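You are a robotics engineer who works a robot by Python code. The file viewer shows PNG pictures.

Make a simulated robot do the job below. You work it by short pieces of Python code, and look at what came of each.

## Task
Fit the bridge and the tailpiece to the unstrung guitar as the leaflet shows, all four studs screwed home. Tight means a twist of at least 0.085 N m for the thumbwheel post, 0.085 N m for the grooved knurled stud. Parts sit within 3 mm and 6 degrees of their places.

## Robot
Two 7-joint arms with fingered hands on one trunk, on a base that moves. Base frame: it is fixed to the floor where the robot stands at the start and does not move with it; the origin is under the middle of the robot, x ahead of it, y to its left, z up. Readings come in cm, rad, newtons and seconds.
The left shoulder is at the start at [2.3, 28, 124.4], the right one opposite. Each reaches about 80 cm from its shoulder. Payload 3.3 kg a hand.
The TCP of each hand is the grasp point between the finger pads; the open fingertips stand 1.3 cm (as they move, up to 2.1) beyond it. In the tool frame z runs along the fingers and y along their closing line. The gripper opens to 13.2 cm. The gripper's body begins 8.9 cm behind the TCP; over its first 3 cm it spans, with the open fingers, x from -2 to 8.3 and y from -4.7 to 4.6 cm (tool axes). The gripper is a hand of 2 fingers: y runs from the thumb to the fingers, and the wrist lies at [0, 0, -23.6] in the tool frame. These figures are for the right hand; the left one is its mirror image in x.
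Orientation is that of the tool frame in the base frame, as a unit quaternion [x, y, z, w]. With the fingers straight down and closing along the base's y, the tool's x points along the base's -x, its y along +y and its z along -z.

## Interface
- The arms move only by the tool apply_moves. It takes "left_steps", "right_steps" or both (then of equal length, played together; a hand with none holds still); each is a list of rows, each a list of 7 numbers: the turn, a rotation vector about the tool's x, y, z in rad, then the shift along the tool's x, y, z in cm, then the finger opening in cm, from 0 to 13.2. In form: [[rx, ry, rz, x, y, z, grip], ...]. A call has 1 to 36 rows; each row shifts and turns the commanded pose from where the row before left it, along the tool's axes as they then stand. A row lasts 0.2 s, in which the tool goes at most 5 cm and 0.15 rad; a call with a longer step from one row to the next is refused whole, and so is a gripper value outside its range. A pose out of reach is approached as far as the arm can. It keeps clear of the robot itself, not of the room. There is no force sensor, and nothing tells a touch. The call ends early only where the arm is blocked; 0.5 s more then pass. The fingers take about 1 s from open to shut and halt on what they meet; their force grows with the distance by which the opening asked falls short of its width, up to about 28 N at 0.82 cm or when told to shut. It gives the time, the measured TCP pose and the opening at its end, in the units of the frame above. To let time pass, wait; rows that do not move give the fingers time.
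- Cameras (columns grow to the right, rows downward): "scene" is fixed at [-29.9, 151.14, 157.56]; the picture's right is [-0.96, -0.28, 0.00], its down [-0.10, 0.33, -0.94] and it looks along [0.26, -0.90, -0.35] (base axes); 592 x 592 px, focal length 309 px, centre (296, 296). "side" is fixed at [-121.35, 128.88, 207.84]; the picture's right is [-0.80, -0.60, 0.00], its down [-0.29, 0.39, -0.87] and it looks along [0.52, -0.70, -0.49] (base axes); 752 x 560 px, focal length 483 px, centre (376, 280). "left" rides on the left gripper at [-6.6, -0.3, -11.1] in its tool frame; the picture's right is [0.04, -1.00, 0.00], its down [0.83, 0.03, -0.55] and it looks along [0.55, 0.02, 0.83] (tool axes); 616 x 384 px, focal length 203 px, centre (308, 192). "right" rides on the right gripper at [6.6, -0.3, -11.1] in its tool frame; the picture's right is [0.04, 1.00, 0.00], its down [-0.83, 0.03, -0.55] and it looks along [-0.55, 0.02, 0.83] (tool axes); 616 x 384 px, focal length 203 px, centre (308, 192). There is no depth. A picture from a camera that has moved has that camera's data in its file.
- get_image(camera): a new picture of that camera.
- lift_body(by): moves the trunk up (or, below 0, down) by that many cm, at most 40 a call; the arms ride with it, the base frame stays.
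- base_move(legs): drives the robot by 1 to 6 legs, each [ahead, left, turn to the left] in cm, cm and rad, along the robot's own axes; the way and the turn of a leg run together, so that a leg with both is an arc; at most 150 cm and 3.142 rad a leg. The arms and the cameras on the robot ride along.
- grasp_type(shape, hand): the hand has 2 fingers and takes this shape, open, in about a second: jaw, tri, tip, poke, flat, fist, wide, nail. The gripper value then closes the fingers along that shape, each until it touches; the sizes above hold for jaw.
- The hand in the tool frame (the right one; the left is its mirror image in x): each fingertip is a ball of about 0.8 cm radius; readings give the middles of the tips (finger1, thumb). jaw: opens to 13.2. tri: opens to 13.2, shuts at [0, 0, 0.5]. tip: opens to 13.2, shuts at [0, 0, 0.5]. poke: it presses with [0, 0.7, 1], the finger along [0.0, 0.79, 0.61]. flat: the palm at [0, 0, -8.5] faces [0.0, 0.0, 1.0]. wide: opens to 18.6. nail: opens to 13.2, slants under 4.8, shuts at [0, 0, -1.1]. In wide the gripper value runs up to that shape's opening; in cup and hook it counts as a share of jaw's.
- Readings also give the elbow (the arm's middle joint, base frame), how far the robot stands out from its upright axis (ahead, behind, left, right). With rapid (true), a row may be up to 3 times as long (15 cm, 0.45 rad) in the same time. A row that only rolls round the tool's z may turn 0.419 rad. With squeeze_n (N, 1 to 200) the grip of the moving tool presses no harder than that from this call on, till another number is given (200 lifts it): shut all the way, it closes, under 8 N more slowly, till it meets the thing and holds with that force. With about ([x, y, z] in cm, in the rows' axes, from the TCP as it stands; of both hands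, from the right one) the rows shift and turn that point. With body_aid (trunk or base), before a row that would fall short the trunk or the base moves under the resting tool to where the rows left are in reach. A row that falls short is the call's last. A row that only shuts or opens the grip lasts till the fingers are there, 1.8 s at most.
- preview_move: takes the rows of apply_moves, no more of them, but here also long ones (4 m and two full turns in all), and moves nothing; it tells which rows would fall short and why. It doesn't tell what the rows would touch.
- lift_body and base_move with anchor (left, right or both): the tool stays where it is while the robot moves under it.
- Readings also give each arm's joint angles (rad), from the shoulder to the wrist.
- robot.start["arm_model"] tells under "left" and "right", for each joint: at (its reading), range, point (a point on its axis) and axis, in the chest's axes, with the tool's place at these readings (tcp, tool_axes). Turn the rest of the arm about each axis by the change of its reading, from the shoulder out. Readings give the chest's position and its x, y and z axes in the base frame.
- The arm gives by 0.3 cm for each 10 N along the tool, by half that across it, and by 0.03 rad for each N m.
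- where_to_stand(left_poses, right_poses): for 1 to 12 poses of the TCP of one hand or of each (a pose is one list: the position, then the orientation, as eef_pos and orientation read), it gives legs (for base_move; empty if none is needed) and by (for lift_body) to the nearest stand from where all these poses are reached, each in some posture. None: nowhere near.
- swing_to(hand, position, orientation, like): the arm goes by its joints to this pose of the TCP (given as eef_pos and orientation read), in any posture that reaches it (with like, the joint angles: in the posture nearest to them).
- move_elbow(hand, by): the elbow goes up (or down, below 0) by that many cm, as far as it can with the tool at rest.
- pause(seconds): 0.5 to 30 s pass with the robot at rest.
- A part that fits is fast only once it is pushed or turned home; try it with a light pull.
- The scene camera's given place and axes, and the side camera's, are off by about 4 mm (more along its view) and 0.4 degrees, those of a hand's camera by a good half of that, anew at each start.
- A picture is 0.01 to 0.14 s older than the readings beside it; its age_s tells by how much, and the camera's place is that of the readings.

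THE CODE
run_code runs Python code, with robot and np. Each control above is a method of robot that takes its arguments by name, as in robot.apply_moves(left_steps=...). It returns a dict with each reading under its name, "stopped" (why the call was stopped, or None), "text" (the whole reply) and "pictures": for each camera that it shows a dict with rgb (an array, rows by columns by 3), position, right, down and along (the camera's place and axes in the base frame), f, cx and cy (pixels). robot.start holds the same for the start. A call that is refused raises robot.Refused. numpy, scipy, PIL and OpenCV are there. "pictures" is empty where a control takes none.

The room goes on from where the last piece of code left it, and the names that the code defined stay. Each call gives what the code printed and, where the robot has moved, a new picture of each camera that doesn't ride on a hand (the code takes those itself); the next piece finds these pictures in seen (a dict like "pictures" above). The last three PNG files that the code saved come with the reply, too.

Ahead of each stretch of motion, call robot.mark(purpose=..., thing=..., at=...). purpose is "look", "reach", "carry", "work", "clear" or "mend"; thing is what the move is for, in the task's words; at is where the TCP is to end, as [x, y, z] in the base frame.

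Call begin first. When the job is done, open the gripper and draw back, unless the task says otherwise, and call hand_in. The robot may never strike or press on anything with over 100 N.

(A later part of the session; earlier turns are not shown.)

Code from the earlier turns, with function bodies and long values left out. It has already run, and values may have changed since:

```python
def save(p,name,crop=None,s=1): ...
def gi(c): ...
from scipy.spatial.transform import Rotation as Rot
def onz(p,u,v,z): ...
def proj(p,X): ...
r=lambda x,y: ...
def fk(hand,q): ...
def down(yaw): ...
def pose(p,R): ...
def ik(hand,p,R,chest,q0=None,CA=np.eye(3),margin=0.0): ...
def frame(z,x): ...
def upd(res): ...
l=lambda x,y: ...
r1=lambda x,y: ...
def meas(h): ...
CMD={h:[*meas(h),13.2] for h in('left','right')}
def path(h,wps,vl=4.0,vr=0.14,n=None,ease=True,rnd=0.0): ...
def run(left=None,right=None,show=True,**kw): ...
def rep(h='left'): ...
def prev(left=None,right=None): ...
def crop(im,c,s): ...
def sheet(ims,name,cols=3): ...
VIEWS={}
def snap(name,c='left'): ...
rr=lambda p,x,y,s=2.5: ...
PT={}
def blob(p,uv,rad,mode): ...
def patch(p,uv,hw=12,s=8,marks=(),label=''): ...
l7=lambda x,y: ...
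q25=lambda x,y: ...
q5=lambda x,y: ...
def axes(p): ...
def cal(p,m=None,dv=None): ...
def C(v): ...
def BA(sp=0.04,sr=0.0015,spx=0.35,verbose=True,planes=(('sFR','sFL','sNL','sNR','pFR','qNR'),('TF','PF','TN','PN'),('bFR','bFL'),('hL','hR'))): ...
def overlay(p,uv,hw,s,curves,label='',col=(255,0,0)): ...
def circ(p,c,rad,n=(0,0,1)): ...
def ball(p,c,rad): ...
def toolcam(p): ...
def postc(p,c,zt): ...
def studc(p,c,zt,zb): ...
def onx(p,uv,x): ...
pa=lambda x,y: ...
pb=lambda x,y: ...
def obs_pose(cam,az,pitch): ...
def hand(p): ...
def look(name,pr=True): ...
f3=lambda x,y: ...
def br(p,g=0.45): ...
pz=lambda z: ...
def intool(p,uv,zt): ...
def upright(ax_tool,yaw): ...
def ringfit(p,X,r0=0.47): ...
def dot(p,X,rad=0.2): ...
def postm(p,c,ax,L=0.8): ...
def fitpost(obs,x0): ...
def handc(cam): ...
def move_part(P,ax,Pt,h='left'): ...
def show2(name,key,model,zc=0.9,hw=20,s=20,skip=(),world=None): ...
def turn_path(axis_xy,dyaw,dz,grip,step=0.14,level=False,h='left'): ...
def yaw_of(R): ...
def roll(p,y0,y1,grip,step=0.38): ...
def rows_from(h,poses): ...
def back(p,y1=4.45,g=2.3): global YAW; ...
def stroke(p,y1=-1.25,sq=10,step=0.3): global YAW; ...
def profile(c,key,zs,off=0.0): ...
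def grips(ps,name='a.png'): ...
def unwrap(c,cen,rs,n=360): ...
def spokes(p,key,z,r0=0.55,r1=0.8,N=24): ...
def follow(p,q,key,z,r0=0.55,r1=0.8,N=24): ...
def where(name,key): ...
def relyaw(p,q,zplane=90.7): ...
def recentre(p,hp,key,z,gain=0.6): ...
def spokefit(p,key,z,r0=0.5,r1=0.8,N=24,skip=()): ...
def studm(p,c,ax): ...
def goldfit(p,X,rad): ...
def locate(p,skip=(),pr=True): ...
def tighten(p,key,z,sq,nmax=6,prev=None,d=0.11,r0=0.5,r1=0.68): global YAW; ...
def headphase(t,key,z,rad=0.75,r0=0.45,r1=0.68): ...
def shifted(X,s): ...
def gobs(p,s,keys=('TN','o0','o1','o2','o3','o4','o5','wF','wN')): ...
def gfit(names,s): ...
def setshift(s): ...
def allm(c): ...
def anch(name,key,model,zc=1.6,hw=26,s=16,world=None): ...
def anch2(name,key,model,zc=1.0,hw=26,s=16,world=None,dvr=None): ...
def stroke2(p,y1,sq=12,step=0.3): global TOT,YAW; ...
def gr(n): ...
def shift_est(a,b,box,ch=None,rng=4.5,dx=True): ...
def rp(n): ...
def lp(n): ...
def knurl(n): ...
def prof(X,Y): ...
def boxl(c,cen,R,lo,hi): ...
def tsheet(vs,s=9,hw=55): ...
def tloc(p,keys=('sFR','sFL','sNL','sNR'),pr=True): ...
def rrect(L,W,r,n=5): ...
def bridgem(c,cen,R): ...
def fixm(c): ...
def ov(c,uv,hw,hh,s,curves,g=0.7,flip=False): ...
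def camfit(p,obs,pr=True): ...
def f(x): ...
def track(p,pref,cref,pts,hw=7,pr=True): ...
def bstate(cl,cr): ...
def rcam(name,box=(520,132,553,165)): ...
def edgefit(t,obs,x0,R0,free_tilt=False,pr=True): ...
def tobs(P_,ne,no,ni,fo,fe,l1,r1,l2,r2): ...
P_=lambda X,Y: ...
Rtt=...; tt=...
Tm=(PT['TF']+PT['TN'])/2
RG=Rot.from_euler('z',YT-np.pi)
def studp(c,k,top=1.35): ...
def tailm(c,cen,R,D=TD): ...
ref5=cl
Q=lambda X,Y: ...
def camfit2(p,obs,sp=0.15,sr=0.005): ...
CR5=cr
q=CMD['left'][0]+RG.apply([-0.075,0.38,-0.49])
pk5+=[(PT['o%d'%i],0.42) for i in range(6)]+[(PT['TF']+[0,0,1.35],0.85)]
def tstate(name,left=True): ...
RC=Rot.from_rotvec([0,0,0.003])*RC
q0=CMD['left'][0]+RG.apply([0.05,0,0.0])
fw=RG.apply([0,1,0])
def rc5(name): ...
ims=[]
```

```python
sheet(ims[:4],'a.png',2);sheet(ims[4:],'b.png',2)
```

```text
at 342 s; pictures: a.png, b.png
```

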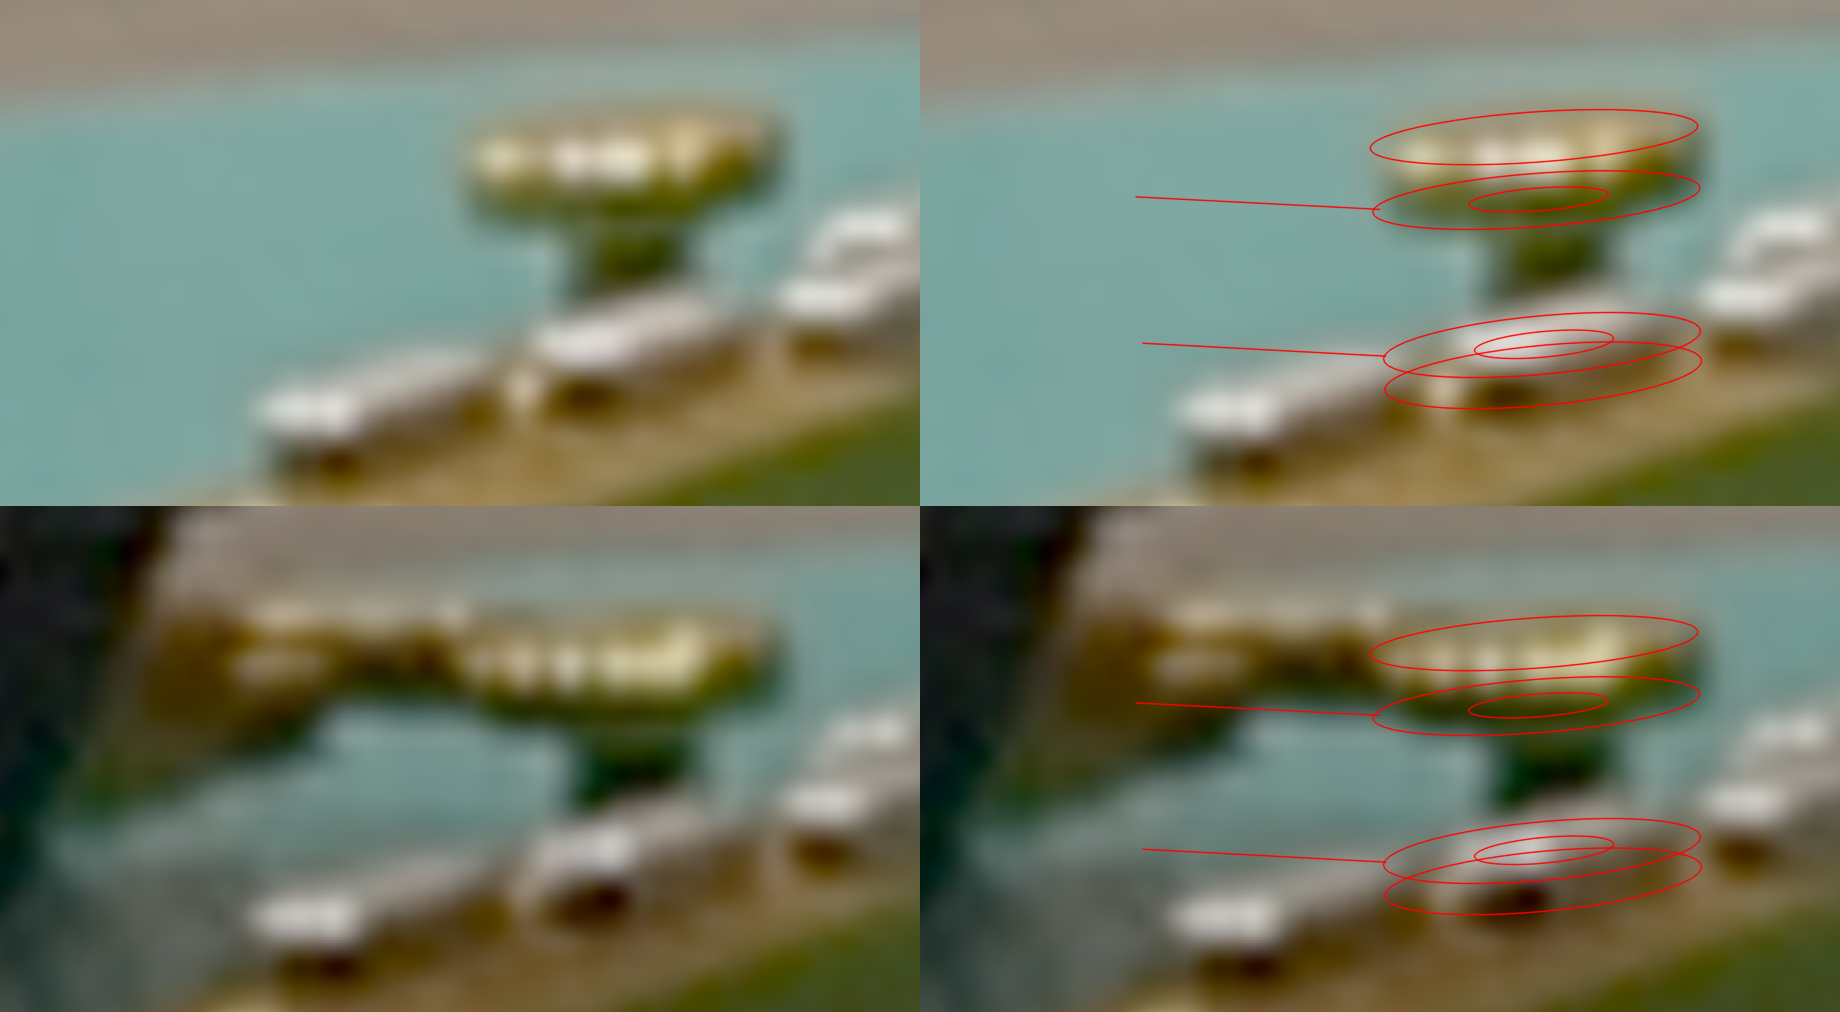

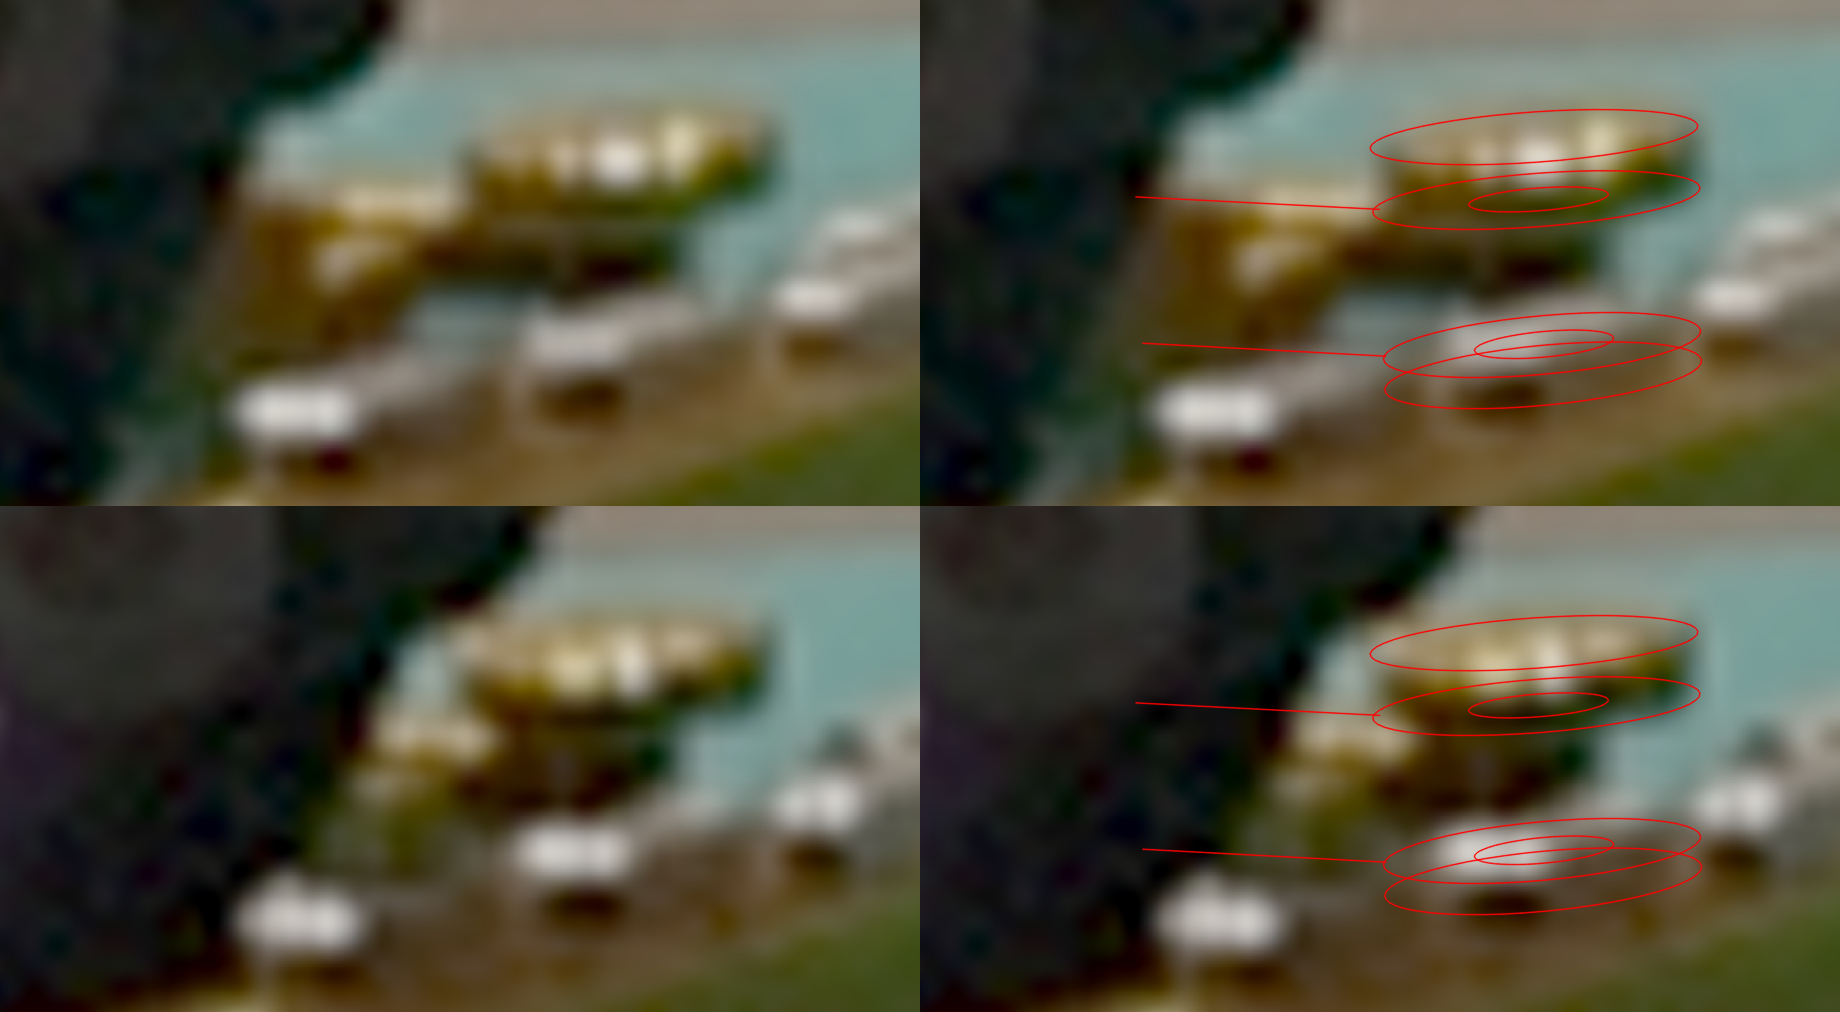

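```python
robot.mark(purpose='mend',thing='tailpiece',at=[67.2,-7.85,92.42])
q=CMD['left'][0]-fw*0.38+[0,0,0.02]
run(left=[(q+fw*0.15,RC,0),(q,RC,0)])
L_=look('C8');R_=snap('C8r','right')
cl,cr,tw,Rw=tstate('C8');print(R_['position'])
c_=rc5('C8');u=proj(c_,PT['TF']+[0,0,0.7])+[7,0]
sheet([ov(c_,u,20,11,23,[],0.5,True),ov(c_,u,20,11,23,studp(c_,'TF')+([[proj(c_,PT['TF']+[0,0,z]+RG.apply([-0.4,y,0])) for y in(-2,-0.6)] for z in(0.19,1.0)]),0.5,True)],'c.png',2)
```

```text
left t 342.4 pos [67.21 -7.75 92.45] err [ 0.114  0.028 -0.145] roterr [-0.001 -0.004  0.008] open 1.22 q [1.717, 0.192, -2.103, 1.536, -1.082, 0.145, -1.555]
C8 hand [67.092 -7.901 92.448] vs cmd [-0.004 -0.123 -0.146] [ 0.    -0.001  0.007] tips [[0.01, 1.52, 0.44], [-0.03, -1.35, 0.34]]
hand [67.211 -7.852 92.373] [ 0.115 -0.074 -0.222]
tail [ 0.013 -1.115  0.208] [-0.008 -0.001  0.004]
[-0.21  0.33] 0.026
[ 46.73 -25.95  97.68]
at 342 s; pictures: scene, side, a.png, b.png, c.png
```

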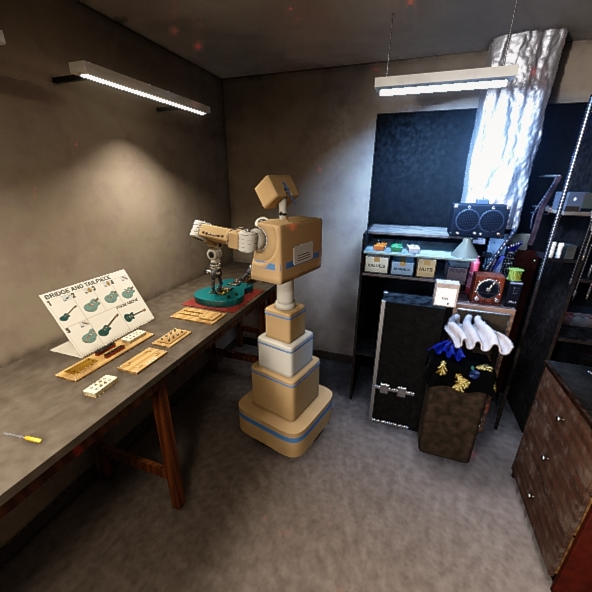

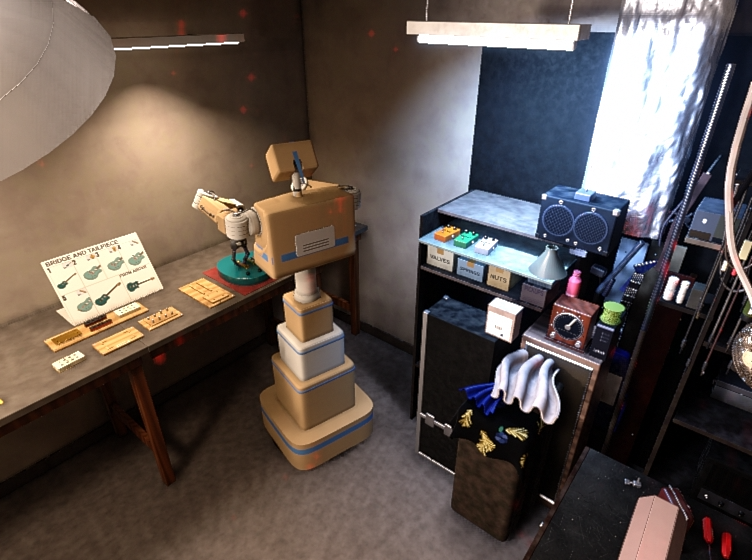

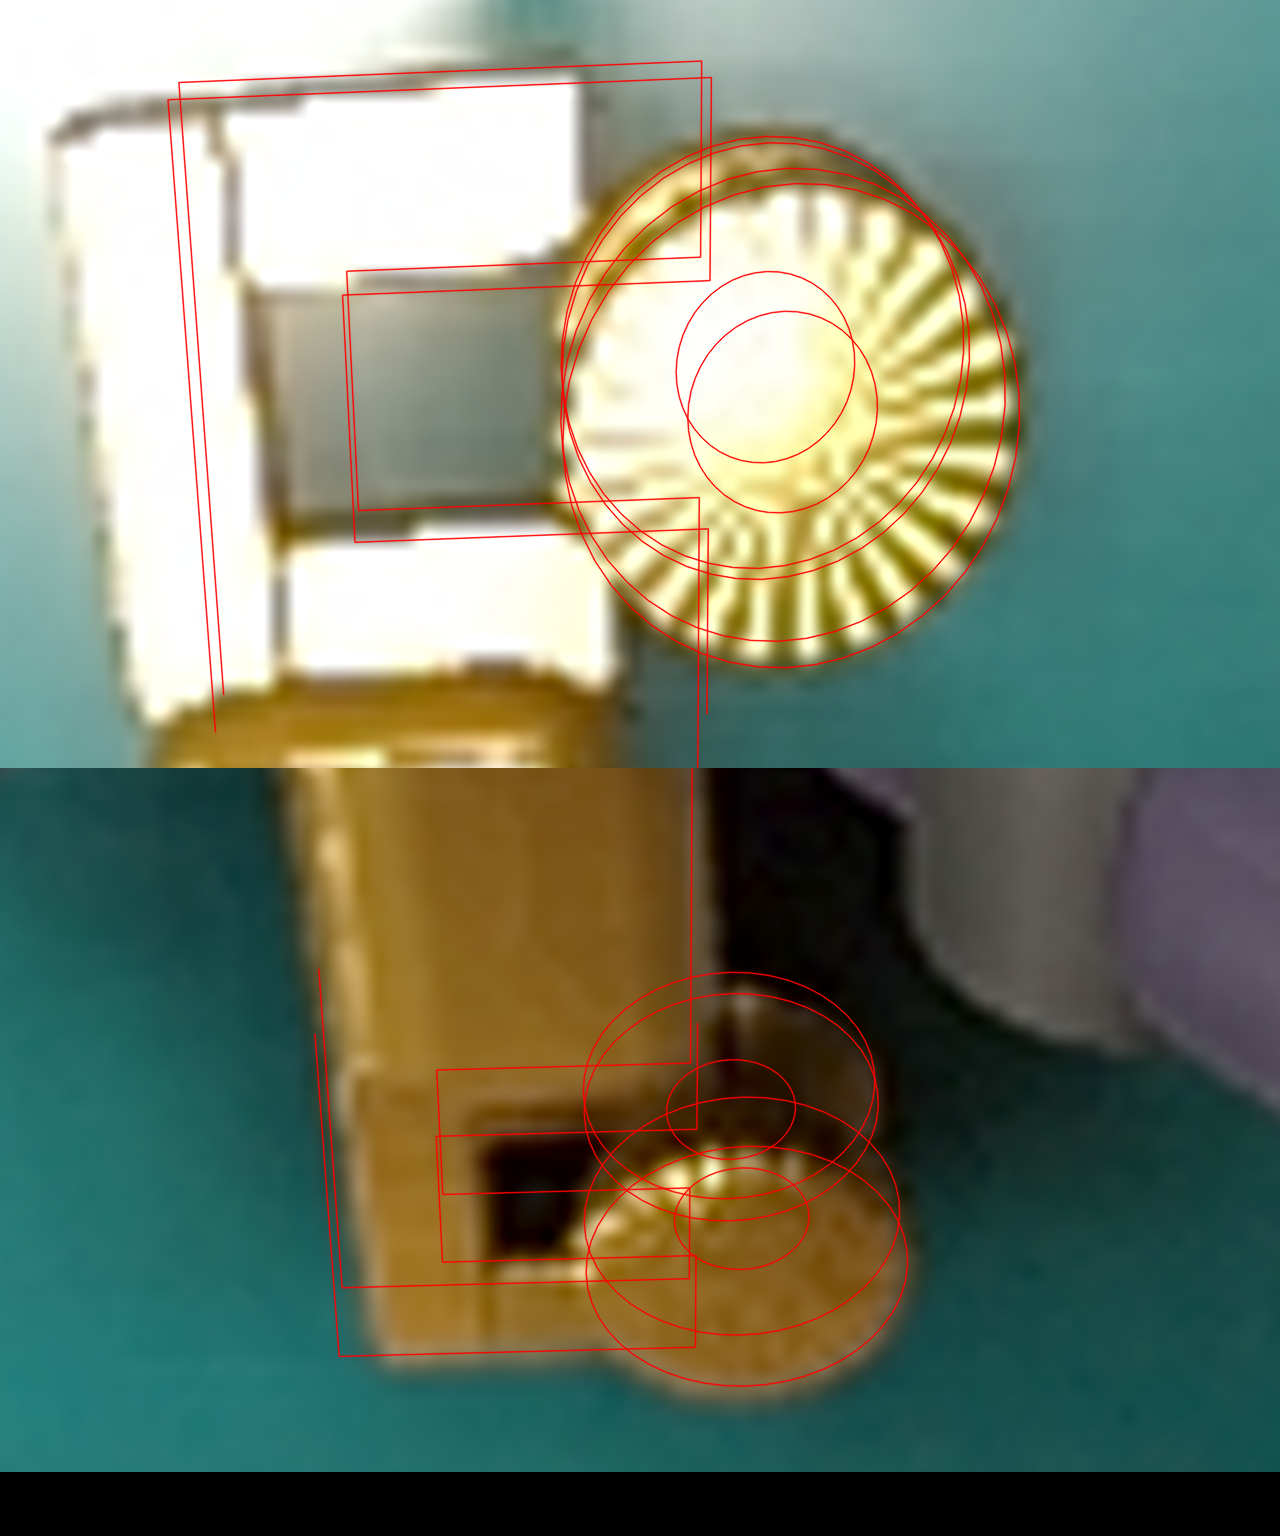

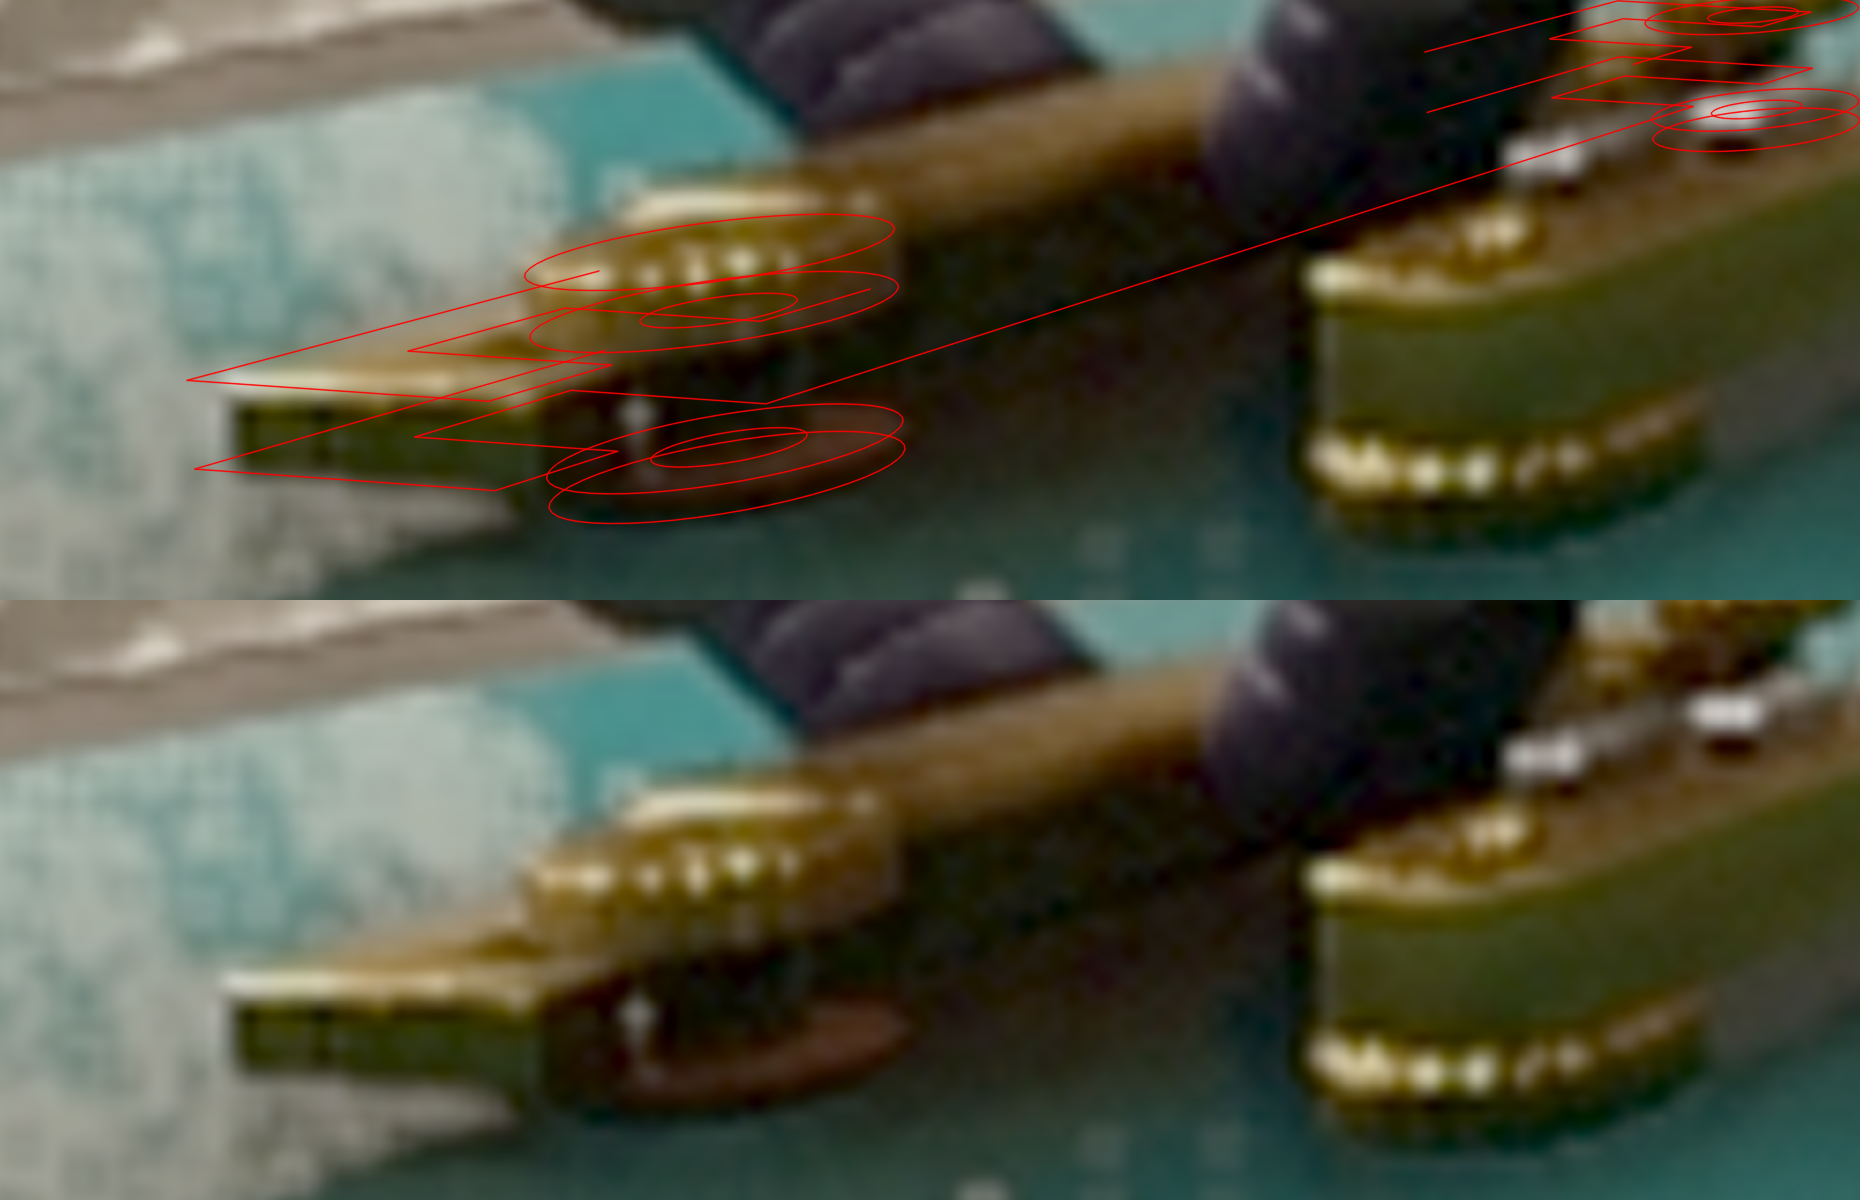

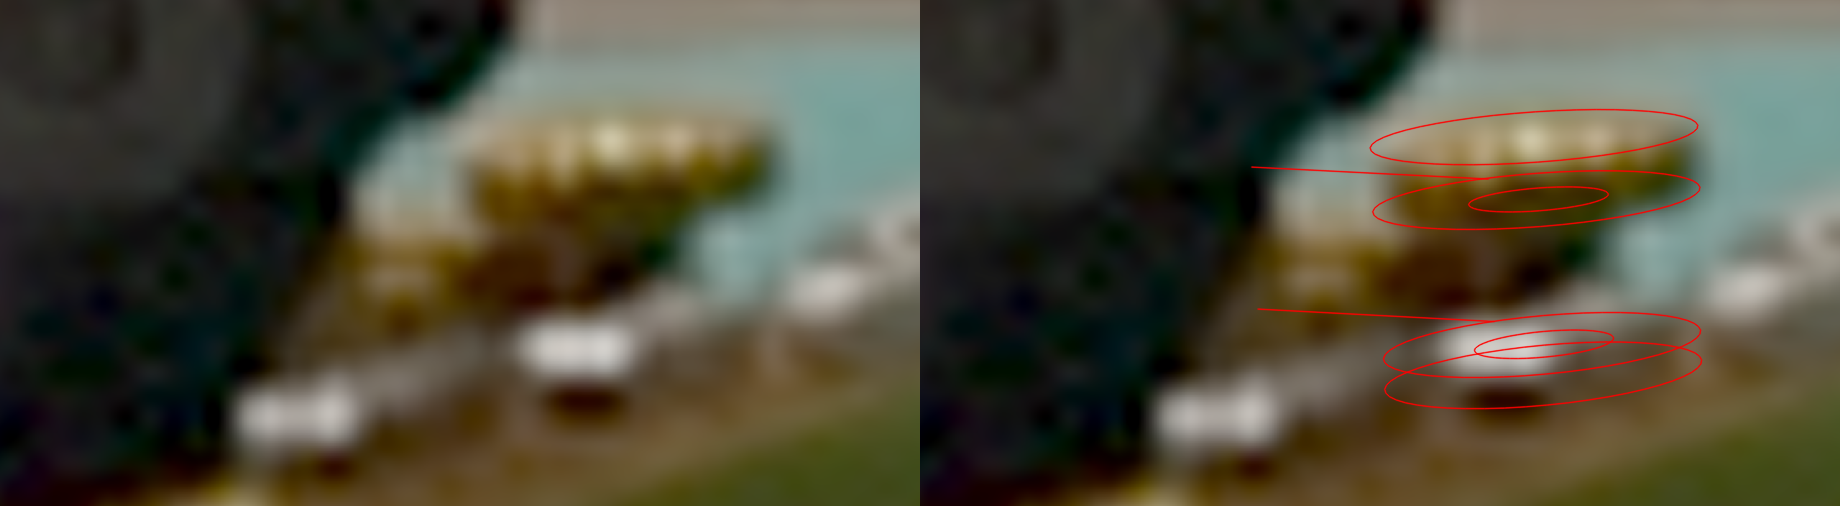

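```python
RC=Rot.from_rotvec(RG.apply([0.004,0.015,0]))*RC;print('far end rises',(Rot.from_rotvec(RG.apply([0,0.015,0])).apply(RG.apply([-4.09,0,0])))[2])
q0=CMD['left'][0].copy();q=q0-fw*0.38+[0,0,0.10]+RG.apply([0.01,0,0])
run(left=[(q0-fw*0.25+[0,0,0.03],RC,0),(q,RC,0)])
L_=look('C9');R_=snap('C9r','right')
cl,cr,tw,Rw=tstate('C9');print(R_['position'])
def farv(n):
    c_=rc5(n);u=proj(c_,PT['TF']+[0,0,0.7])+[7,0]
    return [ov(c_,u,20,11,23,[],0.5,True),ov(c_,u,20,11,23,studp(c_,'TF')+([[proj(c_,PT['TF']+[0,0,z]+RG.apply([-0.4,y,0])) for y in(-2,-0.6)] for z in(0.19,1.0)]),0.5,True)]
sheet(farv('C6')+farv('C9'),'c.png',2)
```

```text
far end rises 0.061347699400881896
left t 343.2 pos [67.14 -7.54 92.49] err [ 0.03  -0.142 -0.205] roterr [-0.003  0.001  0.01 ] open 1.22 q [1.724, 0.213, -2.101, 1.567, -1.079, 0.126, -1.546]
C9 hand [67.198 -7.514 92.449] vs cmd [ 0.088 -0.116 -0.245] [-0.002  0.001  0.005] tips [[0.01, 1.52, 0.44], [-0.03, -1.35, 0.34]]
hand [67.263 -7.586 92.534] [ 0.153 -0.187 -0.161]
tail [-0.039 -1.374  0.371] [-0.001  0.01   0.003]
[-0.07  0.34] 0.025
[ 46.73 -25.97  97.68]
at 343 s; pictures: scene, side, a.png, b.png, c.png
```

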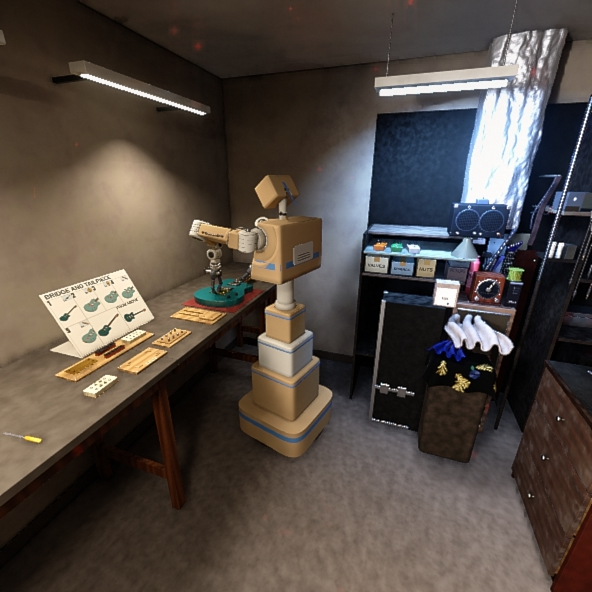

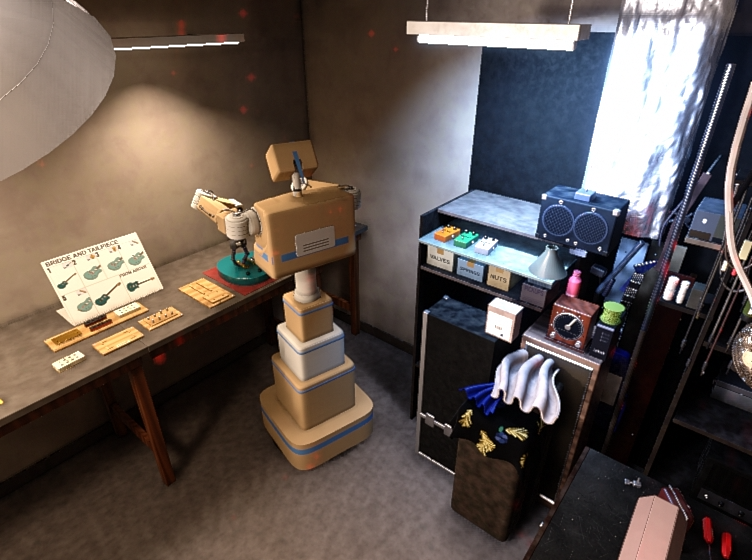

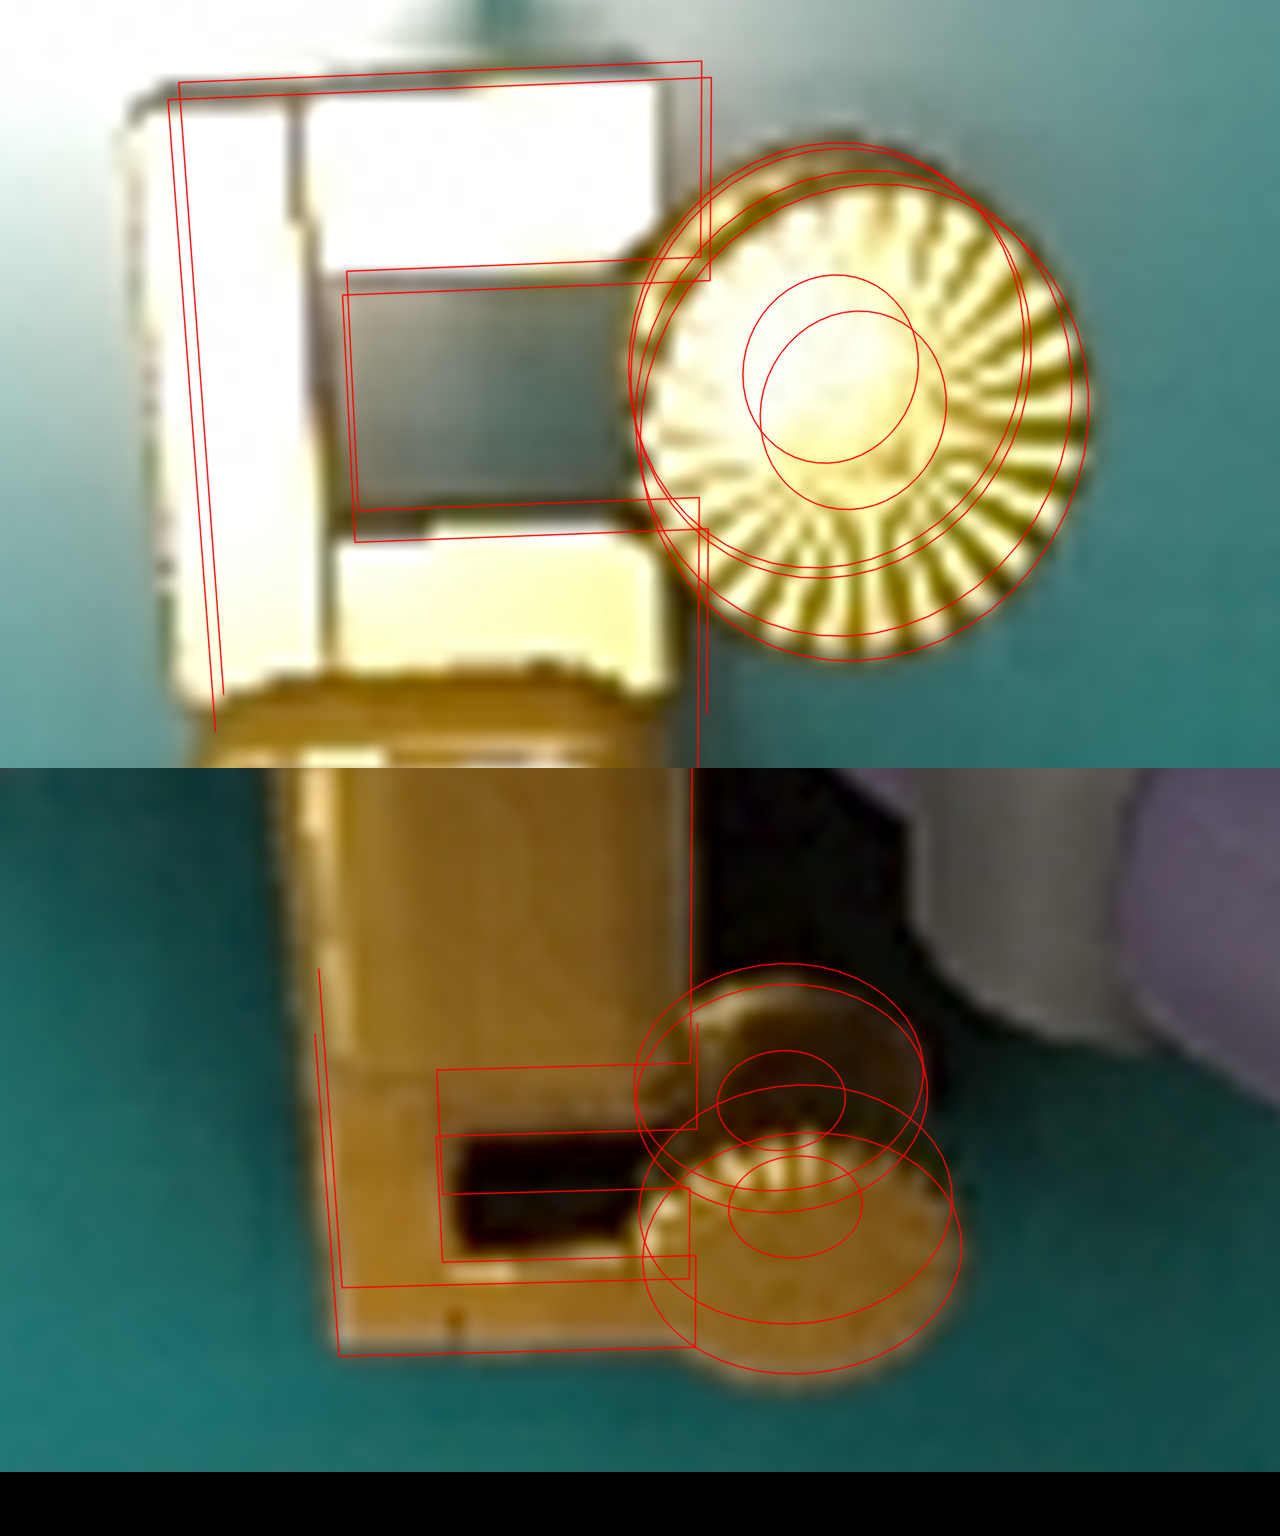

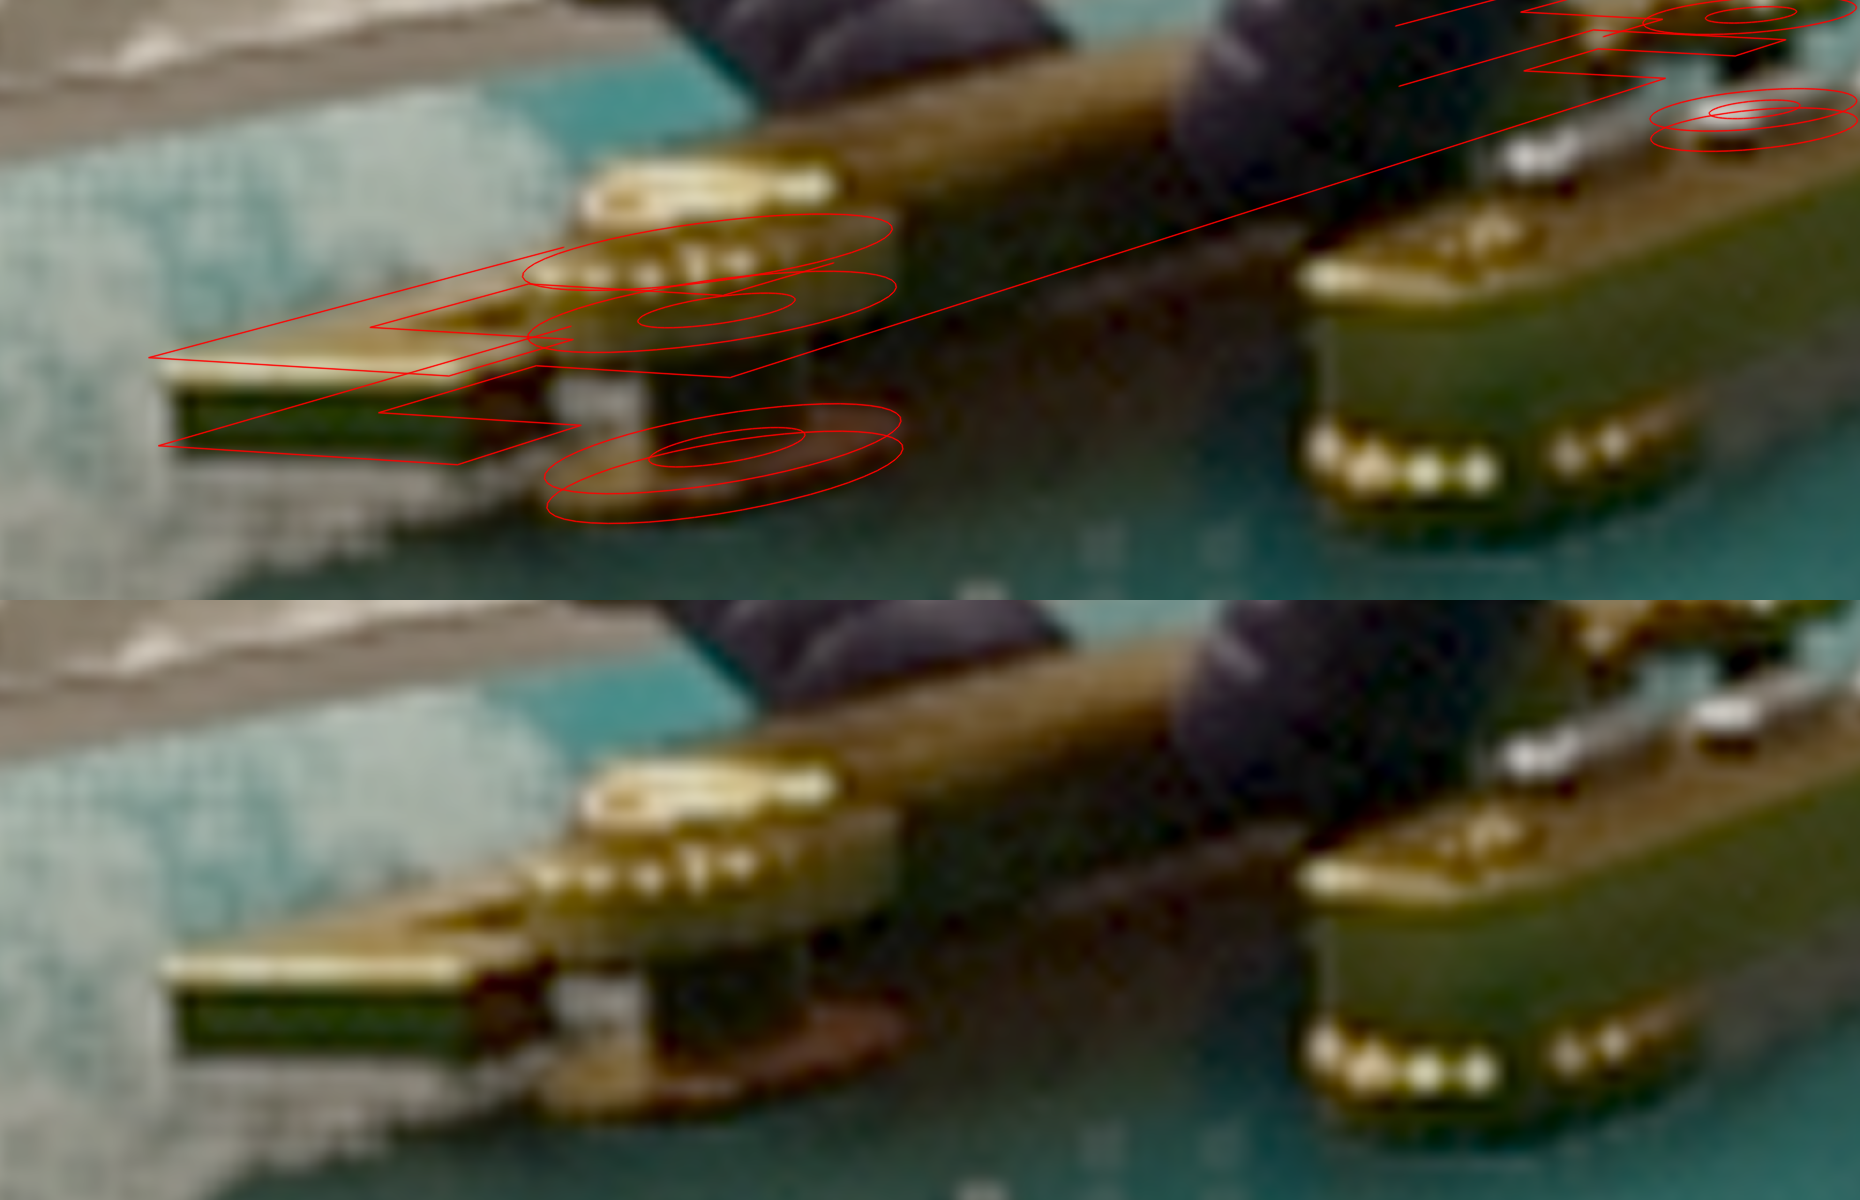

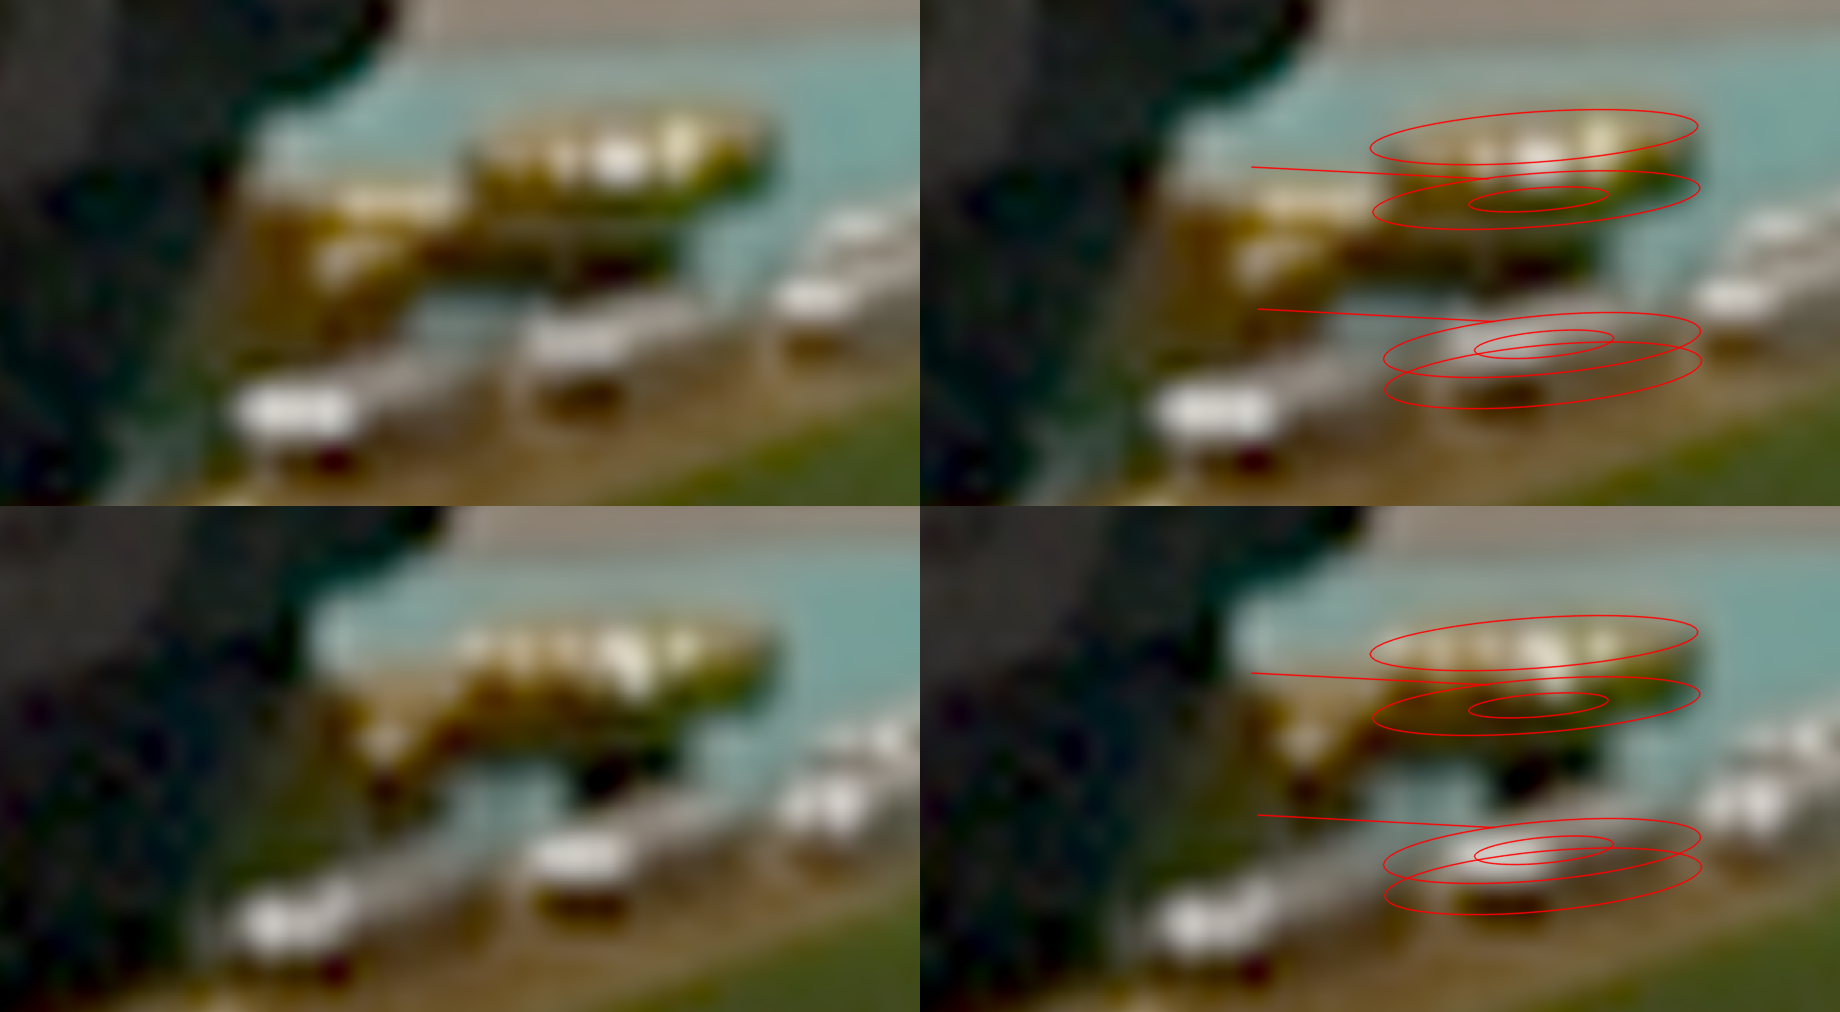

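```python
robot.mark(purpose='work',thing='tailpiece',at=[67.2,-8.95,92.48])
RC=Rot.from_rotvec(RG.apply([0,-0.003,-0.008]))*RC
q0=CMD['left'][0]+[0,0,-0.055]+RG.apply([0.025,0,0])
run(left=[(q0+fw*d,RC,0) for d in(0.0,0.12,0.3,0.5)])
L_=look('C10');R_=snap('C10r','right')
cl,cr,tw,Rw=tstate('C10');print(R_['position'])
sheet(farv('C10'),'c.png',2)
```

```text
left t 344.6 pos [67.09 -8.05 92.6 ] err [ 0.037 -0.154 -0.04 ] roterr [-0.003 -0.006 -0.001] open 1.22 q [1.723, 0.195, -2.101, 1.557, -1.079, 0.126, -1.553]
C10 hand [67.096 -8.171 92.521] vs cmd [ 0.043 -0.275 -0.119] [-0.002 -0.003 -0.002] tips [[0.01, 1.52, 0.44], [-0.03, -1.35, 0.34]]
hand [67.192 -8.059 92.495] [ 0.139 -0.163 -0.145]
tail [-0.001 -0.898  0.332] [-0.002  0.012 -0.012]
[-0.11  0.27] 0.026
[ 46.73 -25.97  97.68]
at 345 s; pictures: scene, side, a.png, b.png, c.png
```

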